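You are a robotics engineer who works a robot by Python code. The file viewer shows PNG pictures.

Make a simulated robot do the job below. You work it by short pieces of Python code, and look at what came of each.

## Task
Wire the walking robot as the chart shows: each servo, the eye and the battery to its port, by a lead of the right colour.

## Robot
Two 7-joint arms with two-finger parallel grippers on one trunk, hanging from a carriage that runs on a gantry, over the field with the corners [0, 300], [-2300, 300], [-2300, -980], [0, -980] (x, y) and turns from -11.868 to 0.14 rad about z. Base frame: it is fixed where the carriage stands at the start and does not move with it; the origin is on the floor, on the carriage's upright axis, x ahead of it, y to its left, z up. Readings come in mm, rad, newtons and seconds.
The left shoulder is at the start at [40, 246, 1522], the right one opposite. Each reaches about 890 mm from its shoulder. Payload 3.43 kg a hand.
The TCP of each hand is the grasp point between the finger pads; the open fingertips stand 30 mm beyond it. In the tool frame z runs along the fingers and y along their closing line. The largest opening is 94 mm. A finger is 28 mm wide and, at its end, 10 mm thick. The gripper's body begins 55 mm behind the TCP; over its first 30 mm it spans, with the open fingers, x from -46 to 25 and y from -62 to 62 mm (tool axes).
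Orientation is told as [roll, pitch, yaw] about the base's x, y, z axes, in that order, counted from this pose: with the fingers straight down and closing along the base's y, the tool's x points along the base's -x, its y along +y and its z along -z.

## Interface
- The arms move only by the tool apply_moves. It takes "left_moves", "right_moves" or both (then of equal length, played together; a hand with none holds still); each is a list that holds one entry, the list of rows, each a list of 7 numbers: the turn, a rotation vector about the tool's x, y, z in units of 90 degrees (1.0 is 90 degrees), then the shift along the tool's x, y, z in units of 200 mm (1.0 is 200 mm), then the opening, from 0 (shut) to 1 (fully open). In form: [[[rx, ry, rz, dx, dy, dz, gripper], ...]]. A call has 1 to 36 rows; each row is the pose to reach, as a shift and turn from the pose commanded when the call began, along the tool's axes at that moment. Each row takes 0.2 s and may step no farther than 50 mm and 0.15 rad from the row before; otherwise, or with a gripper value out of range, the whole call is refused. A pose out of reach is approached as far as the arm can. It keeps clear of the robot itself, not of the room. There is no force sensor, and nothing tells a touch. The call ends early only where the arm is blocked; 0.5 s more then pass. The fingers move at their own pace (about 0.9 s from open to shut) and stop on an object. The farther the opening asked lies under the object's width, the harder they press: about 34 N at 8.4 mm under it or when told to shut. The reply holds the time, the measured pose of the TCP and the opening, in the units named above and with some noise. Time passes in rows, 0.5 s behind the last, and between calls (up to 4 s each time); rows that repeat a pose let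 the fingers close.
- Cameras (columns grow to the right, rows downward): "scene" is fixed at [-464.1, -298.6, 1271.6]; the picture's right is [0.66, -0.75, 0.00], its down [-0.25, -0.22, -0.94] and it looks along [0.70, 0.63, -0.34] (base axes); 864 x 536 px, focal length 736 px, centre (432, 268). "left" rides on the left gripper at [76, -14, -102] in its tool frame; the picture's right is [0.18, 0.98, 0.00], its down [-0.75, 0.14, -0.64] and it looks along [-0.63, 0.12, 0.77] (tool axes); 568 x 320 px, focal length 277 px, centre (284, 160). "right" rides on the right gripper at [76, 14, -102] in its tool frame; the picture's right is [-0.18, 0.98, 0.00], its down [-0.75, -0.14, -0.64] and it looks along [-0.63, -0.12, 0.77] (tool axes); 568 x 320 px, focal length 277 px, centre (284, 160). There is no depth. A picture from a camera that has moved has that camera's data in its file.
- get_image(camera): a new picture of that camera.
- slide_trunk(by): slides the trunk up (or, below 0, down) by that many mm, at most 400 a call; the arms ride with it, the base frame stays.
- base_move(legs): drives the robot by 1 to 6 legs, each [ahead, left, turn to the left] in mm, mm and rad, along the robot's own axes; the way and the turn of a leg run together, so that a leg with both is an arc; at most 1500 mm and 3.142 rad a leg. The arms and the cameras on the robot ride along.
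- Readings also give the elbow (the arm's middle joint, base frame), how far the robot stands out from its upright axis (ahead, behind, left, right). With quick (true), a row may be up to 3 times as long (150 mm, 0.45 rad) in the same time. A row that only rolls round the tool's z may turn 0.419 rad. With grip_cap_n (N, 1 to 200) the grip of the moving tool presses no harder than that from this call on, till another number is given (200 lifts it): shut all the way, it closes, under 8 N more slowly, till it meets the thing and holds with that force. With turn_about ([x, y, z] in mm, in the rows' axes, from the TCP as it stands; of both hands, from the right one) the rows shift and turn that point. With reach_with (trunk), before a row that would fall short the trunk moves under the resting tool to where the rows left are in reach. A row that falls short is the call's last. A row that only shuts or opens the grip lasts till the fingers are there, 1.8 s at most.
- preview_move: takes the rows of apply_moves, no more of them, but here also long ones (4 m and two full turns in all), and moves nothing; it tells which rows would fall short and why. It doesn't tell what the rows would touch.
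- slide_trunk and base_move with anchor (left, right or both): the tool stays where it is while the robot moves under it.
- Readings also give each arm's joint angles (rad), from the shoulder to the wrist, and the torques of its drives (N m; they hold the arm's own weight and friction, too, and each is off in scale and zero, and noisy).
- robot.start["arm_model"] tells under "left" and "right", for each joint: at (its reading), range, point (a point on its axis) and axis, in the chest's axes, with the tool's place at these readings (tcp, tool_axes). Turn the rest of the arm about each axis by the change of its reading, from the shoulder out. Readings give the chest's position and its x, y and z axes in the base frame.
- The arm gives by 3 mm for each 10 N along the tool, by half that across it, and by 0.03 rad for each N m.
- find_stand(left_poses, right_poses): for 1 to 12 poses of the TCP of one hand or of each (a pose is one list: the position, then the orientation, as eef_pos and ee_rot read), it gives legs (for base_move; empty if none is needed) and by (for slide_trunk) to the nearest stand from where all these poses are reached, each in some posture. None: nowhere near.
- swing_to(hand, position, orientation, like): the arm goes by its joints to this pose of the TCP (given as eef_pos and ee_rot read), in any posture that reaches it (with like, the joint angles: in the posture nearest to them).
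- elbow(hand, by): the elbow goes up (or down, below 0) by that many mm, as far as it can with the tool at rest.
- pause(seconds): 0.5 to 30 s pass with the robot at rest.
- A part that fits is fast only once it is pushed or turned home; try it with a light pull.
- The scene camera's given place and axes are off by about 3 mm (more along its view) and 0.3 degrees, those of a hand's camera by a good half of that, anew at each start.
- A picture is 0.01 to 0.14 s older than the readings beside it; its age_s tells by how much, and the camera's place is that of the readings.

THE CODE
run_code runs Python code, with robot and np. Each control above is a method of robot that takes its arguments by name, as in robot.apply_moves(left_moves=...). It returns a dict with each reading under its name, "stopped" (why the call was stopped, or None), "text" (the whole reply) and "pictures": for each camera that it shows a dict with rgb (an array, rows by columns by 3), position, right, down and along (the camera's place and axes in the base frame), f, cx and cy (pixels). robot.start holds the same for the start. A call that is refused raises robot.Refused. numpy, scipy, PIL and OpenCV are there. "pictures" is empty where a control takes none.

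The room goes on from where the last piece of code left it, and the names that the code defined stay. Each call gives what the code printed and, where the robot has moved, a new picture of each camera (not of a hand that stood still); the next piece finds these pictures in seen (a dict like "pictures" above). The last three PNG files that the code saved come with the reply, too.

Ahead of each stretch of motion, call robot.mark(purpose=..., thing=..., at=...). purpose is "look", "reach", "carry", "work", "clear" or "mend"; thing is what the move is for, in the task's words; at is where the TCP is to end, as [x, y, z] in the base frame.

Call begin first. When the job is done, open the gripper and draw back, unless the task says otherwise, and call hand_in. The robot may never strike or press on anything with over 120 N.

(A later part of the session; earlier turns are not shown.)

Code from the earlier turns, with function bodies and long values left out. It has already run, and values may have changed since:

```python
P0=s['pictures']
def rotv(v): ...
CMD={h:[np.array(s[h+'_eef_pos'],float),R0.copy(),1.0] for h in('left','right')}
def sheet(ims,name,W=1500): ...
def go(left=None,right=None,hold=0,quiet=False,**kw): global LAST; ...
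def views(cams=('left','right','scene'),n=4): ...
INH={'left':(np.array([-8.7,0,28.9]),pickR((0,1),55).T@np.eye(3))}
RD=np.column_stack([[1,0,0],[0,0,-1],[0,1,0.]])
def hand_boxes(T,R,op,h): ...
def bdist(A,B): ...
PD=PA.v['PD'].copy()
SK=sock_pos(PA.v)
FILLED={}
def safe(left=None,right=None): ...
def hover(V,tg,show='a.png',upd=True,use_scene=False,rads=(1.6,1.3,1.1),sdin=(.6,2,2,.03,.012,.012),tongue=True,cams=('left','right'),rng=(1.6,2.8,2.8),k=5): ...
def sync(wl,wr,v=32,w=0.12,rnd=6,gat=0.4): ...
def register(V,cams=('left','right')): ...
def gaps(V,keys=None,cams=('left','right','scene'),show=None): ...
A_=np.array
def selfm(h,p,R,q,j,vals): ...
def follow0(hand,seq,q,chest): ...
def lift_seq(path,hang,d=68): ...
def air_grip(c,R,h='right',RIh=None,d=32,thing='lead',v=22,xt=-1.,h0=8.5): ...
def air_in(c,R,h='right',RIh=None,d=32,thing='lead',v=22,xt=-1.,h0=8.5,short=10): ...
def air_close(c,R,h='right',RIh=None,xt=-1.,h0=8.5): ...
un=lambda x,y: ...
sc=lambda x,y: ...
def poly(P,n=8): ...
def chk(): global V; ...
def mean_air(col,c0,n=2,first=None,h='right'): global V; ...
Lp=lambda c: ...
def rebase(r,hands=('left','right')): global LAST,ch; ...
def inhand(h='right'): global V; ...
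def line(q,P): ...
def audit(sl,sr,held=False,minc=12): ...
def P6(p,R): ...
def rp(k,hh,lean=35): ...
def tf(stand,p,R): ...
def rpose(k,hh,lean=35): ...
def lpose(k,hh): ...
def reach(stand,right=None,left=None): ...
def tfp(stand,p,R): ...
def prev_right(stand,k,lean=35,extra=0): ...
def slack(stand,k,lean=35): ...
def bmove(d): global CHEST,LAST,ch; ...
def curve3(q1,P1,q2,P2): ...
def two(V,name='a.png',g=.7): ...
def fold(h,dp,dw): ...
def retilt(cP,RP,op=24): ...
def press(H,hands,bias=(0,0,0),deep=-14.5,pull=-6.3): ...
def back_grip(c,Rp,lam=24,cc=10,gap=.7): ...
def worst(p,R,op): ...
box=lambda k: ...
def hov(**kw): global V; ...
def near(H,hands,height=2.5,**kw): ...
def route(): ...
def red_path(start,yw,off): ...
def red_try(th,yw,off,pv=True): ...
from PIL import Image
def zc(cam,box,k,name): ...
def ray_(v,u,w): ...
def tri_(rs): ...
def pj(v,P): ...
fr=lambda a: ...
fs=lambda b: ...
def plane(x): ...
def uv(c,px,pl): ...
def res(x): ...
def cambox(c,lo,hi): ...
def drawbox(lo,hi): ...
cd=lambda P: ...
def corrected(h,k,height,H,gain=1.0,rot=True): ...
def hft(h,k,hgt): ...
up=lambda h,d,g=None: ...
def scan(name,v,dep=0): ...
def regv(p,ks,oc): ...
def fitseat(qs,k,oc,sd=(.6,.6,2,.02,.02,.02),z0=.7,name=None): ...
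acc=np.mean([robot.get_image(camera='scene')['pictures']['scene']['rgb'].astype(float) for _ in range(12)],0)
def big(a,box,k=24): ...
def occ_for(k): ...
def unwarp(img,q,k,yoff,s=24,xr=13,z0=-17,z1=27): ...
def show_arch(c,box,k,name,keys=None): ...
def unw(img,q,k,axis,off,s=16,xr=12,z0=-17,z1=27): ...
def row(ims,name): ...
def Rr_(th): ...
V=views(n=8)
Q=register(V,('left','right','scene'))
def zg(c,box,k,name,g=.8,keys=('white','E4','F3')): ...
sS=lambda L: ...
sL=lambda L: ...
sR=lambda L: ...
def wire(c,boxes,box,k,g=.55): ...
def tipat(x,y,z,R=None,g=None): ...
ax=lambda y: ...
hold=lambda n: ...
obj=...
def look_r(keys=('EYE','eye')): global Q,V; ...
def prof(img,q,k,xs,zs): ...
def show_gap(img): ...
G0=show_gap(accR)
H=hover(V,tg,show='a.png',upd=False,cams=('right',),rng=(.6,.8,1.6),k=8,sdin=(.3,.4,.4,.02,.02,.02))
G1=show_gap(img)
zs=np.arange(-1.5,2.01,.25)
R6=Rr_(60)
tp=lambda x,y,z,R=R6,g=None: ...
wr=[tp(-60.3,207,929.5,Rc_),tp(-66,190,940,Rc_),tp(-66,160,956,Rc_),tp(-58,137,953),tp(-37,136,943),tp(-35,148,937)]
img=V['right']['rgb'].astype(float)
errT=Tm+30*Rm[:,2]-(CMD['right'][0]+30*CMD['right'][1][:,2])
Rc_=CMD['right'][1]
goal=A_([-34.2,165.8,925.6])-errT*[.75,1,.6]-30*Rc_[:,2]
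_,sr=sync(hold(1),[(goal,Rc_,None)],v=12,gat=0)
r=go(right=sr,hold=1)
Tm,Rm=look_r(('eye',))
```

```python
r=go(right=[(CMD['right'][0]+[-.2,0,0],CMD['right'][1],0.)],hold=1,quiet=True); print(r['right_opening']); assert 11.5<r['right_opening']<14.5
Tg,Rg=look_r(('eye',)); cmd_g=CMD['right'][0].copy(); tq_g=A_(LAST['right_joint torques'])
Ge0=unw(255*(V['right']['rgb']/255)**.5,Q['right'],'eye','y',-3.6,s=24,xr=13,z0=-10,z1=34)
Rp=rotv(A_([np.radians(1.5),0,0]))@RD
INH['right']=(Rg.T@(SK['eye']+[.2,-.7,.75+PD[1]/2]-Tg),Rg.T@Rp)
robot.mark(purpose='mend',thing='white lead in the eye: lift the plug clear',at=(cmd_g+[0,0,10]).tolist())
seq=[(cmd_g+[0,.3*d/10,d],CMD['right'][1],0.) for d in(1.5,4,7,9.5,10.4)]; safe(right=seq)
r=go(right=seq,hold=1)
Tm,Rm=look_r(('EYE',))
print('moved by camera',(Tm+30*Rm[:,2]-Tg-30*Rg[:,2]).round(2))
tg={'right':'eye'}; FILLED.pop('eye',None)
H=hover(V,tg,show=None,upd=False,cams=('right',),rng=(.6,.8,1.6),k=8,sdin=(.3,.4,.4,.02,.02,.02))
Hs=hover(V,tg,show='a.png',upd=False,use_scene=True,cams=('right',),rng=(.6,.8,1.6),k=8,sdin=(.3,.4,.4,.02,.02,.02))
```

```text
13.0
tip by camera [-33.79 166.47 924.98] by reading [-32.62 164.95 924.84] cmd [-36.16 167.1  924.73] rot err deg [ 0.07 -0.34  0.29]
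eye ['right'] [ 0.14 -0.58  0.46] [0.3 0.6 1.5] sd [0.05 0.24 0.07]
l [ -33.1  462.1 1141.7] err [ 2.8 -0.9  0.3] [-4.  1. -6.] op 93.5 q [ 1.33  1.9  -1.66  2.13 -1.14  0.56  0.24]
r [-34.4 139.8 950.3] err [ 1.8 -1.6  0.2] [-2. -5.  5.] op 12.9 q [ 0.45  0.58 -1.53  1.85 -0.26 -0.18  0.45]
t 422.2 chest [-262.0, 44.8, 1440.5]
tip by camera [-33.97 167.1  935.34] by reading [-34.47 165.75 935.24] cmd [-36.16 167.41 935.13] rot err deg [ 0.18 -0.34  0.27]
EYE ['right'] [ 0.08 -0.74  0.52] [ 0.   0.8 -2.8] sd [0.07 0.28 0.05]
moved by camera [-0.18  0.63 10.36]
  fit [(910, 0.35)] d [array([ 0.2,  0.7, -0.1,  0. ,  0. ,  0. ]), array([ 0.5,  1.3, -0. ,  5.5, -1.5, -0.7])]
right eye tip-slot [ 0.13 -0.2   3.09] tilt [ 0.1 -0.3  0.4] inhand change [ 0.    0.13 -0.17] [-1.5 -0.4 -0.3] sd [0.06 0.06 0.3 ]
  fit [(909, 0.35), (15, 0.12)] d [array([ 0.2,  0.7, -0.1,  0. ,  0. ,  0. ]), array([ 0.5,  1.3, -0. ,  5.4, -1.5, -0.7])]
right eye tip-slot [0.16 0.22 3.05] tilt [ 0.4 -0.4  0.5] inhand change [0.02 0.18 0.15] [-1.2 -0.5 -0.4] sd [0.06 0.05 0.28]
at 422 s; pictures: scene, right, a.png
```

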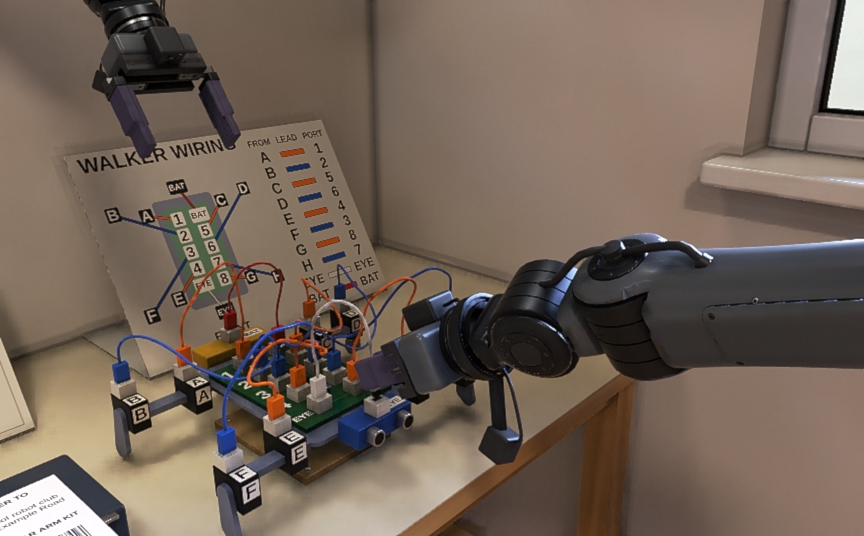

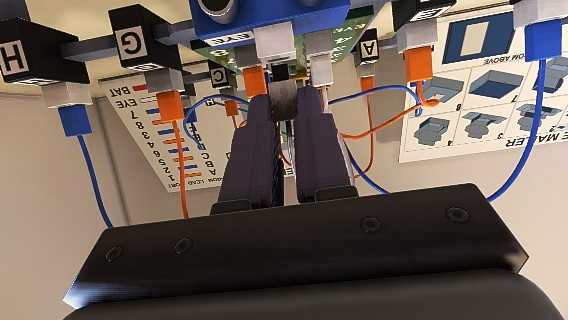

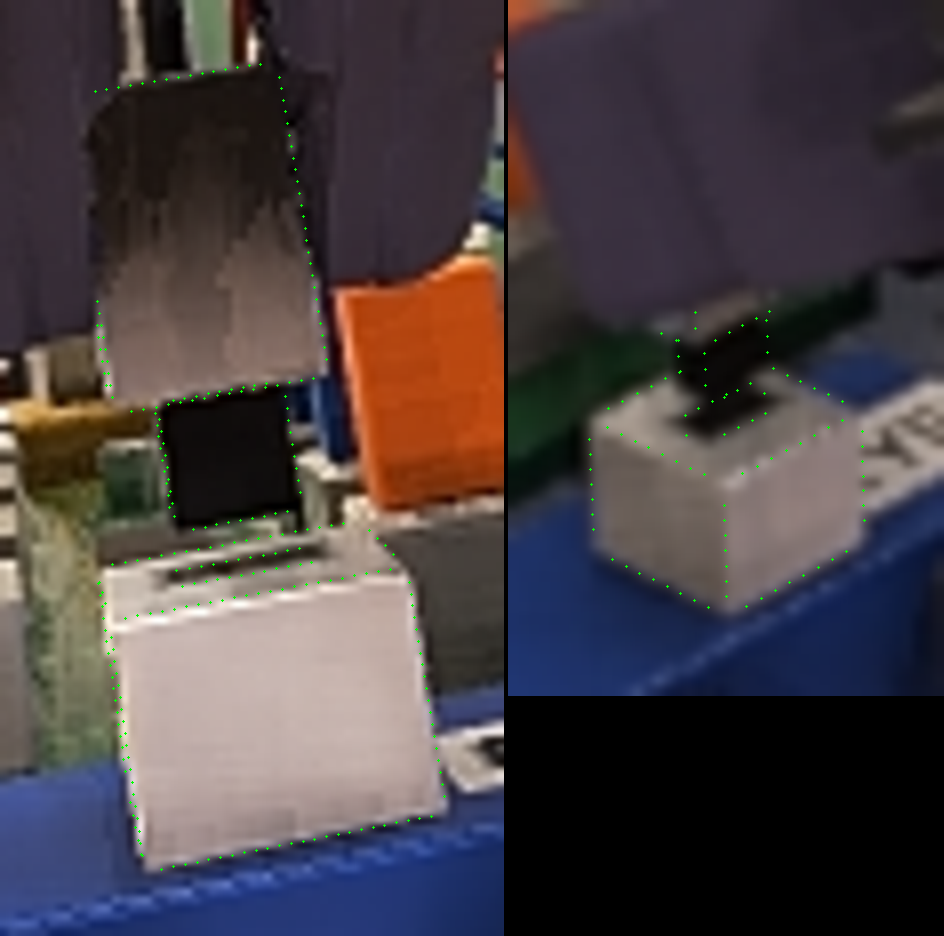

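```python
ok=press(Hs,['right'],deep=-13.3,pull=-6.8)
FILLED['eye']='white'
Tm,Rm=look_r(('eye','EYE'))
fitseat([Q['scene']],'EYE',occ_for('EYE'),sd=(.3,.3,2,.02,.02,.005),z0=.5)
img=V['right']['rgb'].astype(float)
row([Ge0,unw(255*(img/255)**.5,Q['right'],'eye','y',-3.6,s=24,xr=13,z0=-10,z1=34)],'b.png')
```

```text
entered (cmd -6) {'right': -4.6} [-6.4]
pressed {'right': -7.8} [-7.4]
pulled (cmd -6.8) {'right': -7.5} [-0.5]
tip by camera [-34.04 166.43 924.73] by reading [-34.38 164.69 924.72] cmd [-36.32 166.89 925.28] rot err deg [ 0.2  -0.51  0.23]
eye ['right'] [0.41 0.41 0.41] [-0.6  0.7 -1.4] sd [0.05 0.24 0.07]
EYE ['right'] [ 0.01 -0.52  0.49] [ 1.6 -0.4 -1.3] sd [0.07 0.28 0.05]
EYE ['scene'] [ 0.09 -0.18 -0.04] [ 0.2 -1.2  0. ] sd [0.2  0.24 0.21]
at 425 s; pictures: scene, right, a.png, b.png
```

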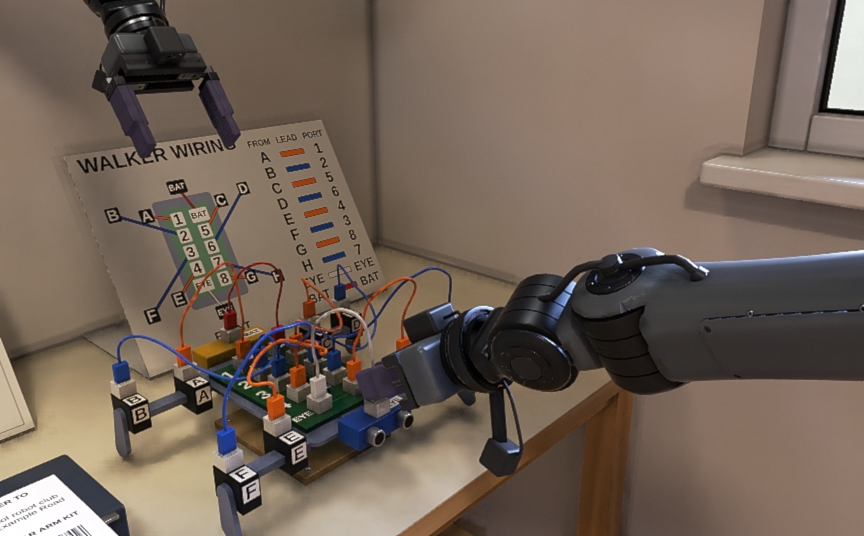

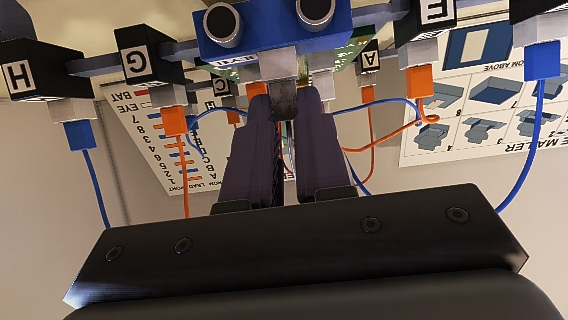

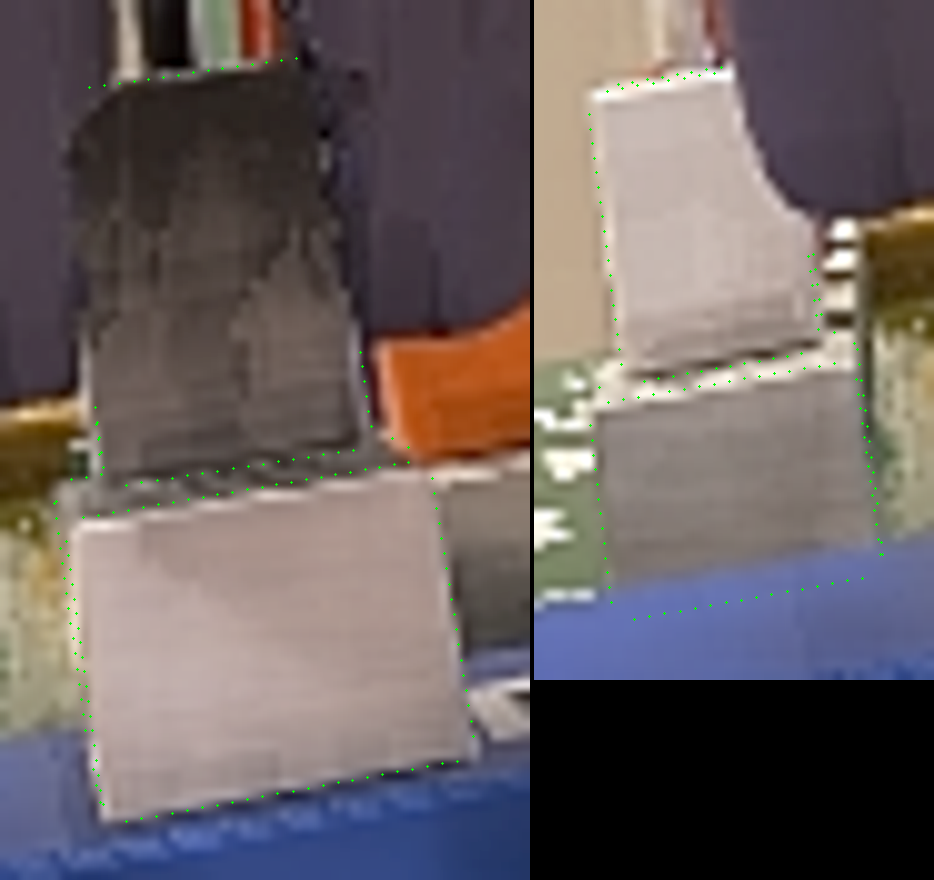

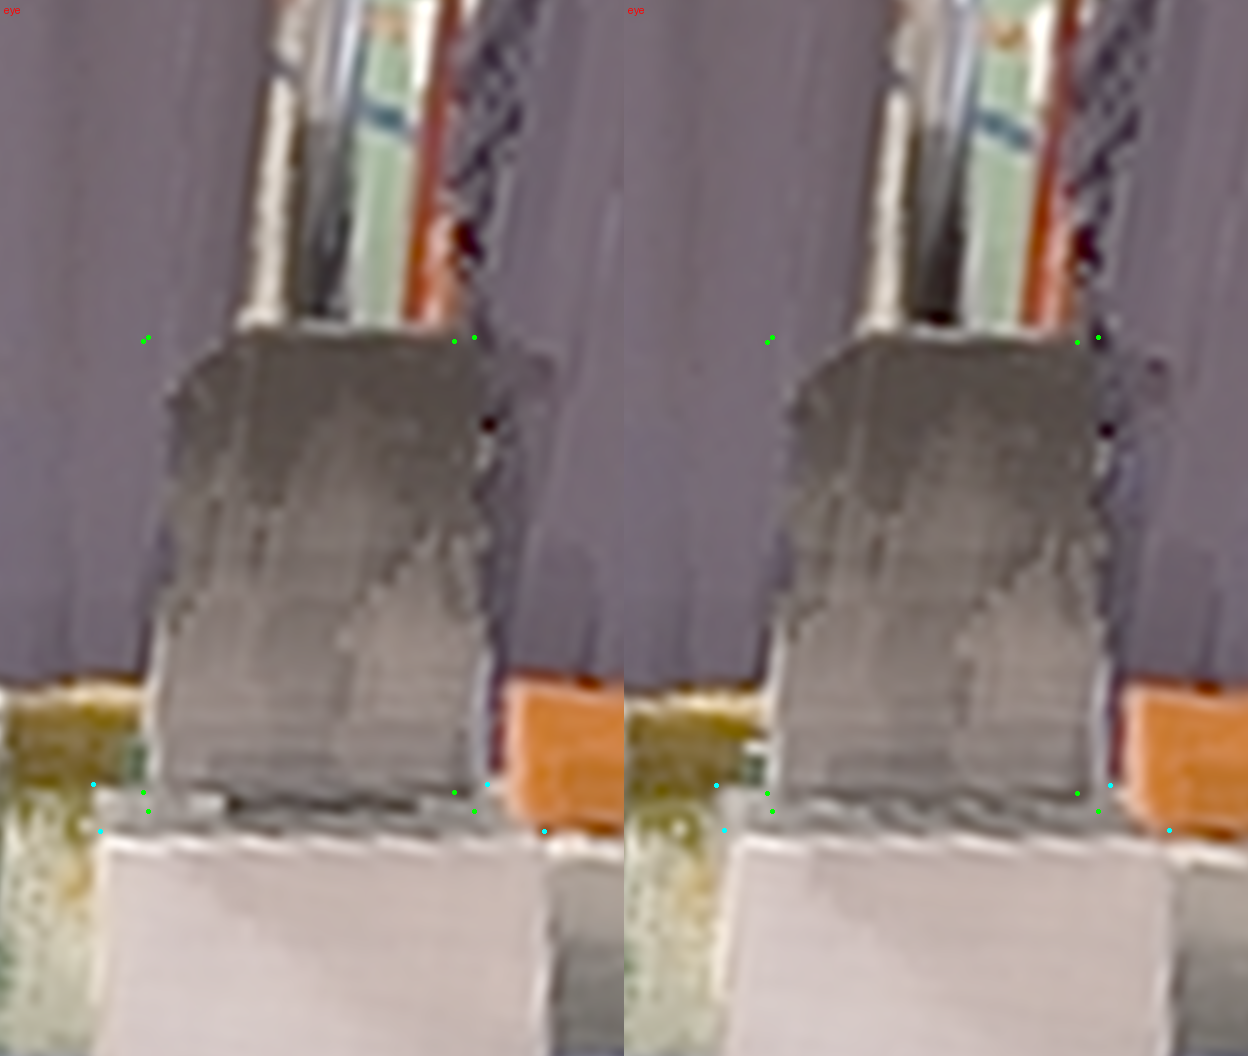

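```python
end=tp(-40,15,1005,Rr_(46),94)
robot.mark(purpose='clear',thing='white lead in the eye',at=end[0].tolist())
r=go(right=[(CMD['right'][0]+[0,0,-1.5],CMD['right'][1],23/94)],hold=1,quiet=True); assert r['right_opening']>18,r['right_opening']
_,sr=sync(hold(2),[tp(-36,125,946),end],v=30,gat=.45,rnd=3); audit(None,sr,False); safe(right=sr)
r=go(right=sr,hold=1)
V=views(n=10); Q=register(V,('left','right','scene'))
for c in Q: Q[c]['cam']=c
ims=[]
for k in ['EYE','eye','4','E','3','F','8','G','7','H','6','D','2','B','1','A','5','C','bat','BAT']:
    try: ims+=fitseat([Q['scene']],k,occ_for(k),sd=(.3,.3,2,.015,.015,.005),z0=.4)
    except Exception as e: print(k,e)
sheet(ims,'a.png'); gaps(V,cams=('right',))
zg('scene',(90,240,490,536),4,'b.png',keys=()); zg('right',(120,0,450,200),5,'c.png',keys=())
```

```text
right 8 True margin 0.21 j4 {'wallx': 475, 'wally': 547, 'sill': 389, 'chart': 373, 'table': 98, 'walker': 5}
right walker [  3  23  51  85 113 136 154 162]
right white [  9  19  43  78  99 121 138 145]
l [ -33.1  462.1 1141.8] err [ 2.8 -0.9  0.4] [-4.  1. -6.] op 93.5 q [ 1.33  1.9  -1.66  2.13 -1.14  0.56  0.24]
r [ -36.8   -6.6 1026.4] err [ 3.2 -0.   0.6] [ 2. -4. 10.] op 93.7 q [ 0.61  1.02 -1.47  2.29 -0.53 -0.31  0.67]
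t 428.2 chest [-262.1, 44.8, 1440.5]
EYE ['scene'] [ 0.06 -0.16 -0.08] [ 0.1 -0.9 -0. ] sd [0.2  0.24 0.2 ]
eye ['scene'] [-0.16  0.17  1.13] [ 0.3 -2.4 -0.1] sd [0.22 0.23 0.2 ]
4 ['scene'] [-0.16  0.07  0.17] [ 0.8 -0.5 -0.1] sd [0.2  0.25 0.19]
E ['scene'] [-0.05 -0.01  0.34] [ 1.5 -0.9 -0.1] sd [0.19 0.25 0.2 ]
3 ['scene'] [-0.03  0.05  0.25] [ 1.2  0.2 -0. ] sd [0.2  0.25 0.19]
F ['scene'] [ 0.1  -0.08  0.45] [ 2. -0.  0.] sd [0.16 0.26 0.21]
8 ['scene'] [-0.06  0.06  0.16] [ 0.7 -1.3 -0. ] sd [0.21 0.23 0.19]
G ['scene'] [-0.06  0.06  0.05] [ 1.2 -0.4 -0.1] sd [0.23 0.22 0.19]
7 ['scene'] [-0.03  0.06  0.26] [ 0.9 -0.4  0. ] sd [0.21 0.24 0.19]
H ['scene'] [-0.08  0.21  0.26] [ 0.6 -0.5  0.2] sd [0.24 0.21 0.19]
6 ['scene'] [ 0.09 -0.06  0.16] [ 1.1 -0.3  0.1] sd [0.21 0.25 0.2 ]
D ['scene'] [-0.16  0.18  0.26] [ 0.3 -0.4  0.1] sd [0.22 0.24 0.18]
2 ['scene'] [ 0.19 -0.15  0.03] [-0.2  0.2  0. ] sd [0.2  0.26 0.21]
B ['scene'] [0.08 0.06 0.14] [ 2.1 -0.3 -0. ] sd [0.14 0.28 0.18]
1 ['scene'] [ 0.18 -0.15 -0.03] [0.5 0.7 0.1] sd [0.19 0.26 0.2 ]
A ['scene'] [-0.27  0.2  -0.1 ] [0.7 0.1 0. ] sd [0.17 0.27 0.18]
5 ['scene'] [ 0.29 -0.2   0.28] [ 1.  -0.4  0. ] sd [0.21 0.25 0.19]
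C ['scene'] [-0.01  0.05  0.34] [ 0.7 -0.2  0.1] sd [0.21 0.25 0.18]
bat ['scene'] [ 0.24 -0.09  0.55] [1.4 0.7 0. ] sd [0.19 0.26 0.18]
BAT ['scene'] [-0.14  0.12  0.42] [-0.3 -0.2 -0. ] sd [0.2  0.25 0.2 ]
4 gap ['r 0.26(0.20)']
E gap ['r 0.45(0.14)']
3 gap ['r 0.37(0.26)']
F gap ['r 0.91(0.11)']
8 gap ['r 0.13(0.15)']
G gap ['r -0.04(0.15)']
7 gap ['r 0.33(0.25)']
H gap ['r -0.10(0.14)']
6 gap ['r 0.50(0.30)']
D gap ['r 0.61(0.25)']
2 gap ['r -0.81(0.27)']
B gap []
1 gap ['r 0.18(0.39)']
A gap ['r 1.24(0.23)']
5 gap ['r 0.40(0.24)']
C gap ['r 0.10(0.26)']
bat gap ['r 1.30(0.26)']
BAT gap ['r -0.02(0.36)']
EYE gap ['r 0.07(0.15)']
eye gap ['r 0.40(0.13)']
at 428 s; pictures: scene, right, b.png, c.png
```

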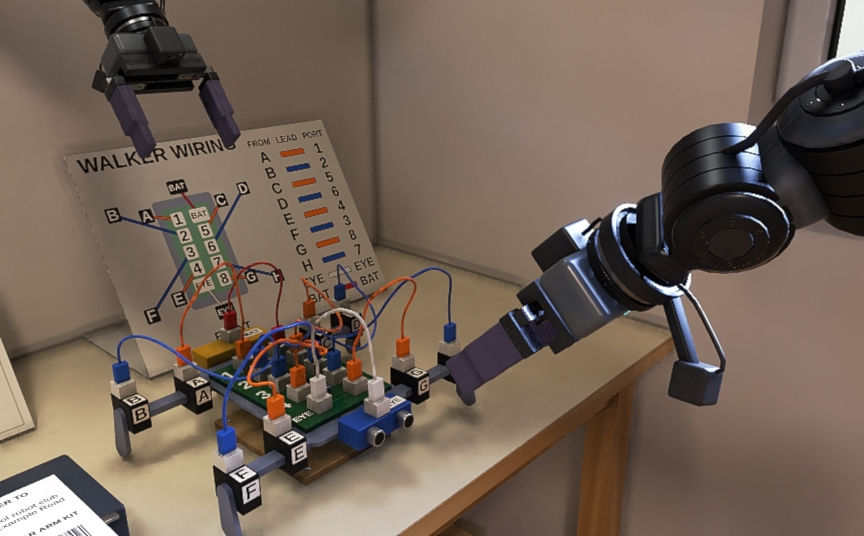

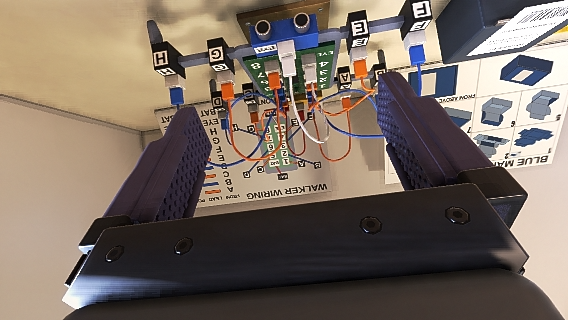

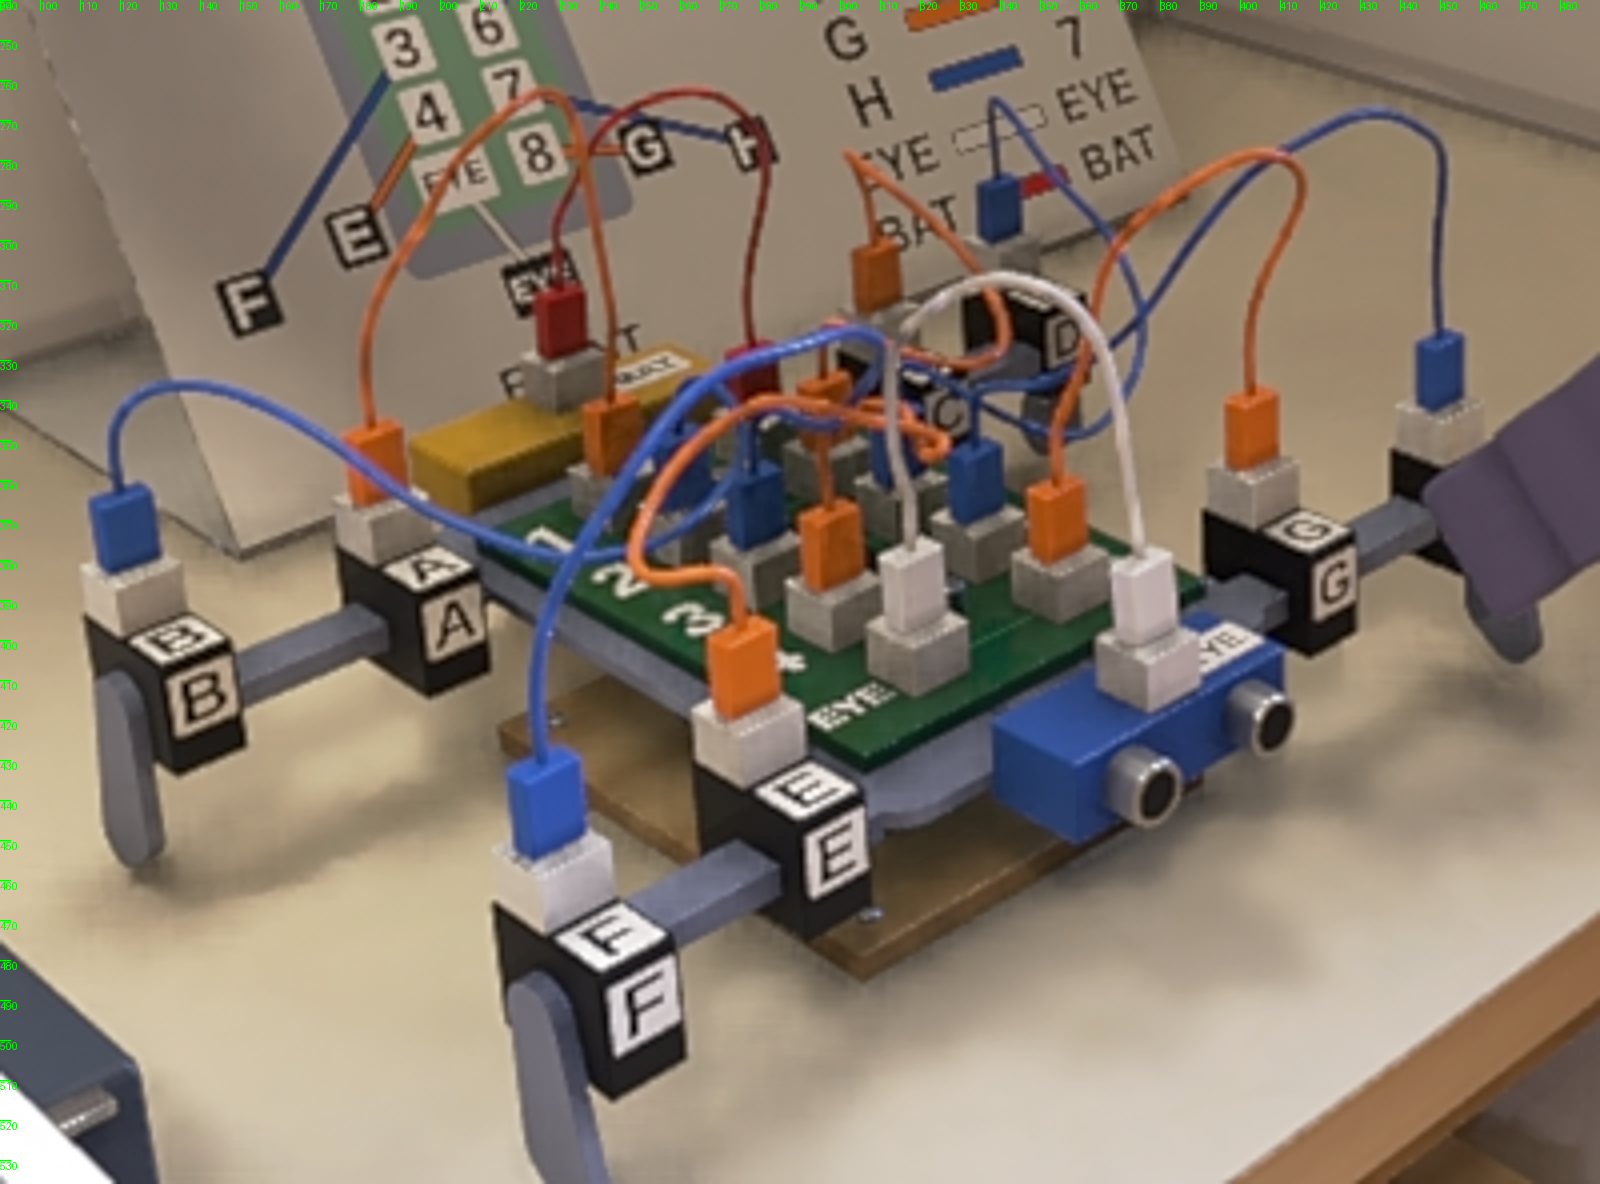

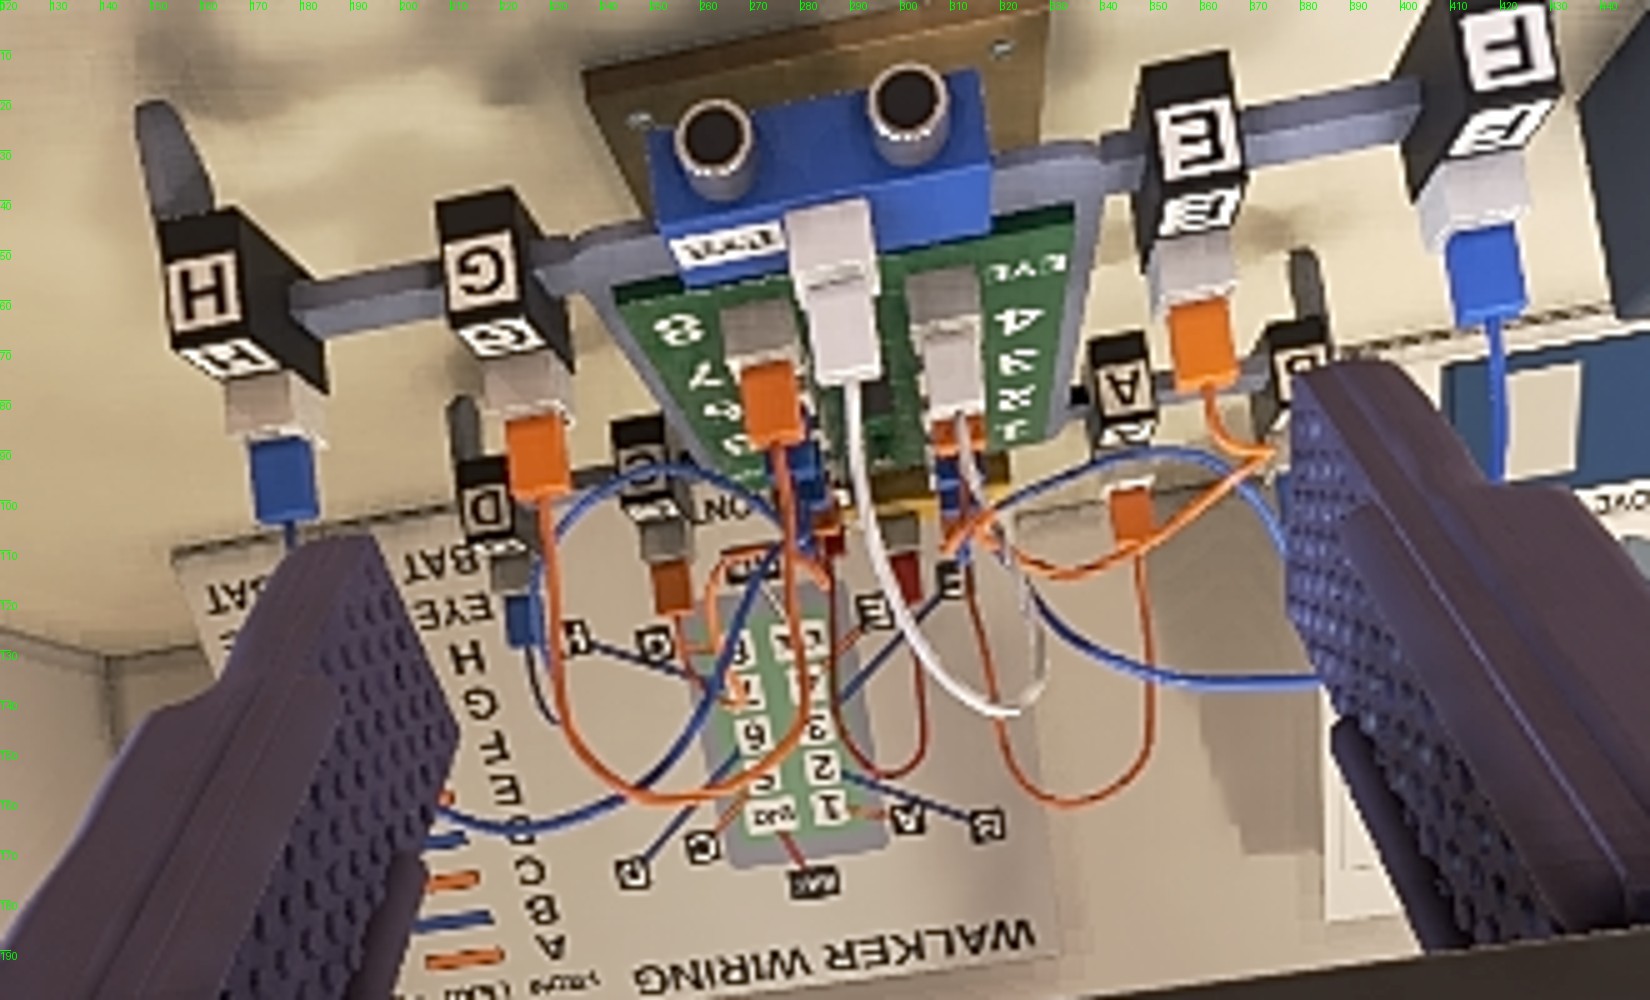

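```python
accR=np.mean([robot.get_image(camera='right')['pictures']['right']['rgb'].astype(float) for _ in range(10)],0)
accS=np.mean([robot.get_image(camera='scene')['pictures']['scene']['rgb'].astype(float) for _ in range(10)],0)
for k in('eye','EYE','F','E','8','G','H'):
    fitseat([Q['right'],Q['scene']],k,occ_for(k),z0=.4,sd=(.6,.6,2,.015,.015,.02))
fitseat([Q['left'],Q['right'],Q['scene']],'eye',occ_for('eye'),z0=.4,sd=(.6,.6,2,.015,.015,.02))
row([unw(255*(accR/255)**.9,Q['right'],k,'y',-3.6,s=15,xr=13) for k in('F','E','EYE','eye')],'a.png')
row([unw(255*(a/255)**.8,Q['scene'],k,'y',-3.6,s=15,xr=13) for a,k in((acc,'EYE'),(accS,'EYE'),(acc,'eye'),(accS,'eye'))],'b.png')
# anything else changed since the start?
d=np.abs(accS-P0['scene']['rgb'].astype(float)).mean(2)
W_=Image.new('RGB',(864,1072)); W_.paste(Image.fromarray(P0['scene']['rgb']),(0,0)); W_.paste(Image.fromarray(accS.astype(np.uint8)),(0,536)); W_.save('c.png')
```

```text
eye ['right', 'scene'] [0.31 0.67 0.27] [-0.4 -1.3  0.1] sd [0.1  0.14 0.09]
EYE ['right', 'scene'] [ 0.09 -0.13 -0.05] [-0.  -0.7 -1. ] sd [0.12 0.16 0.1 ]
F ['right', 'scene'] [0.13 0.01 0.5 ] [1.7 0.2 1. ] sd [0.08 0.11 0.07]
E ['right', 'scene'] [0.07 0.22 0.24] [ 1.3 -0.4 -0.5] sd [0.1  0.13 0.08]
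8 ['right', 'scene'] [-0.06  0.15  0.14] [ 0.9 -1.   0.2] sd [0.13 0.17 0.1 ]
G ['right', 'scene'] [ 0.75  0.72 -0.76] [ 0.5 -0.  -0.7] sd [0.15 0.19 0.13]
H ['right', 'scene'] [ 0.95  1.02 -0.73] [-0.2  0.2  2.6] sd [0.17 0.21 0.13]
eye ['left', 'right', 'scene'] [0.25 0.62 0.46] [-0.3 -1.  -0.3] sd [0.1  0.13 0.07]
at 428 s; pictures: a.png, b.png, c.png
```

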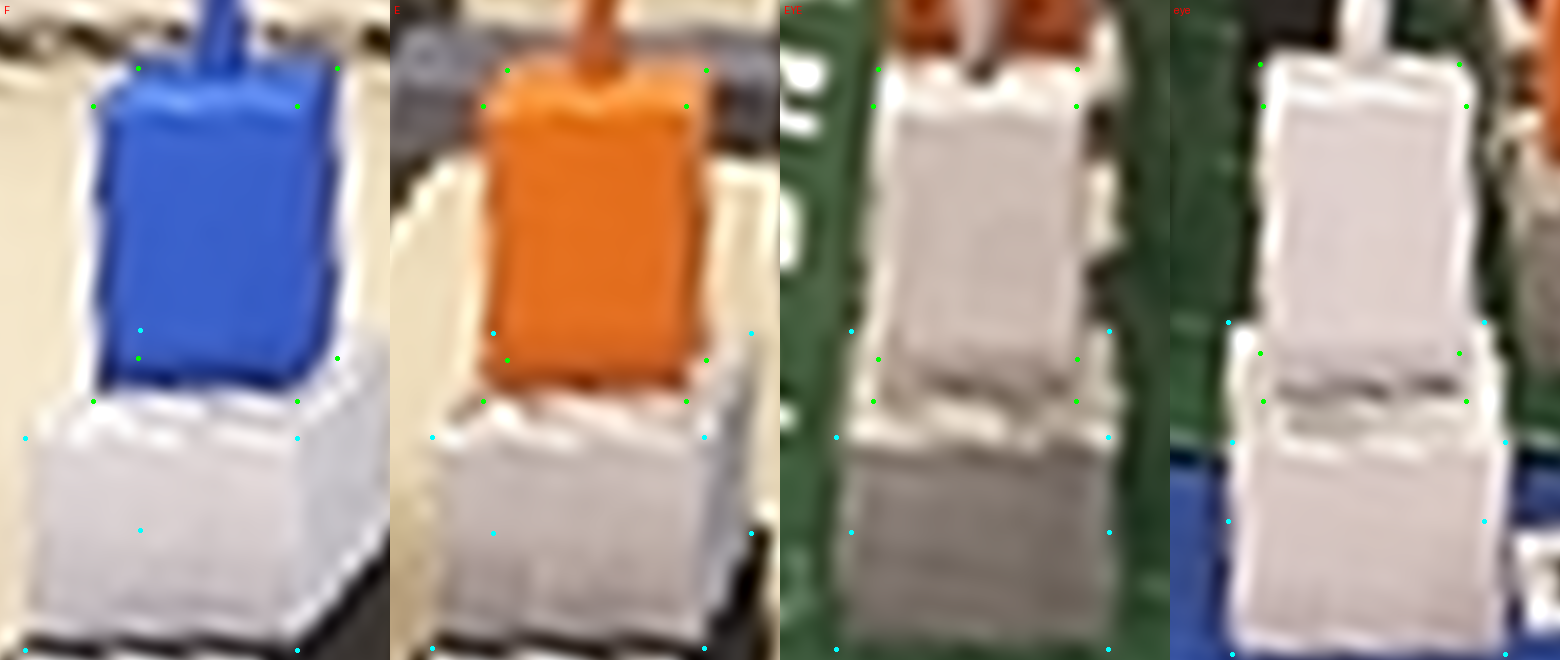

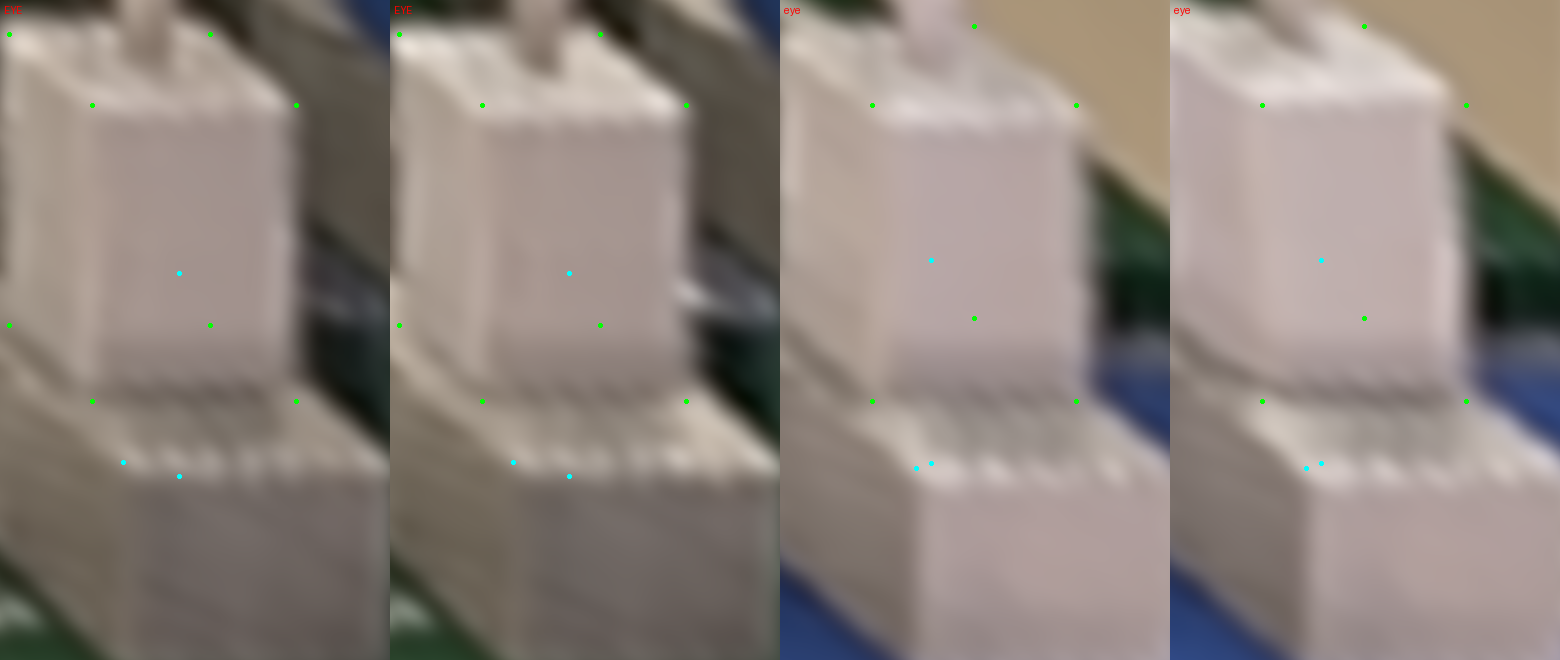

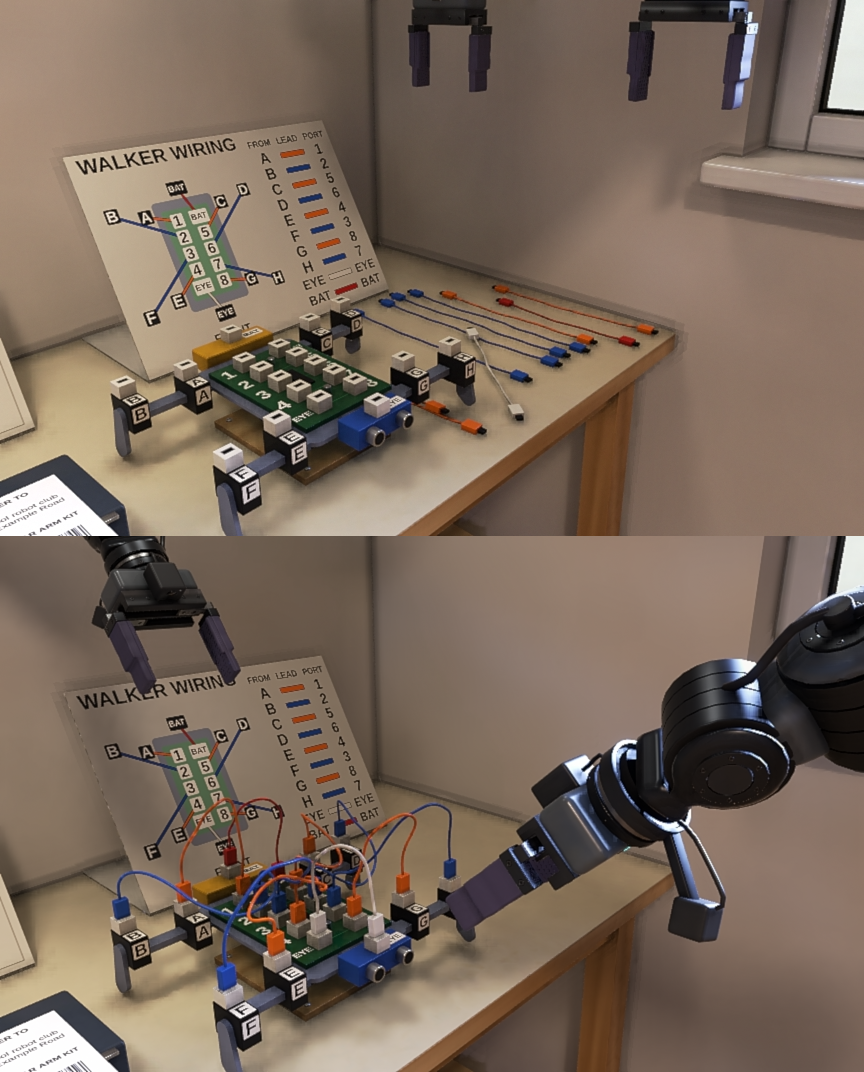

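Request:
hand_in()

```text
Handed in.
```

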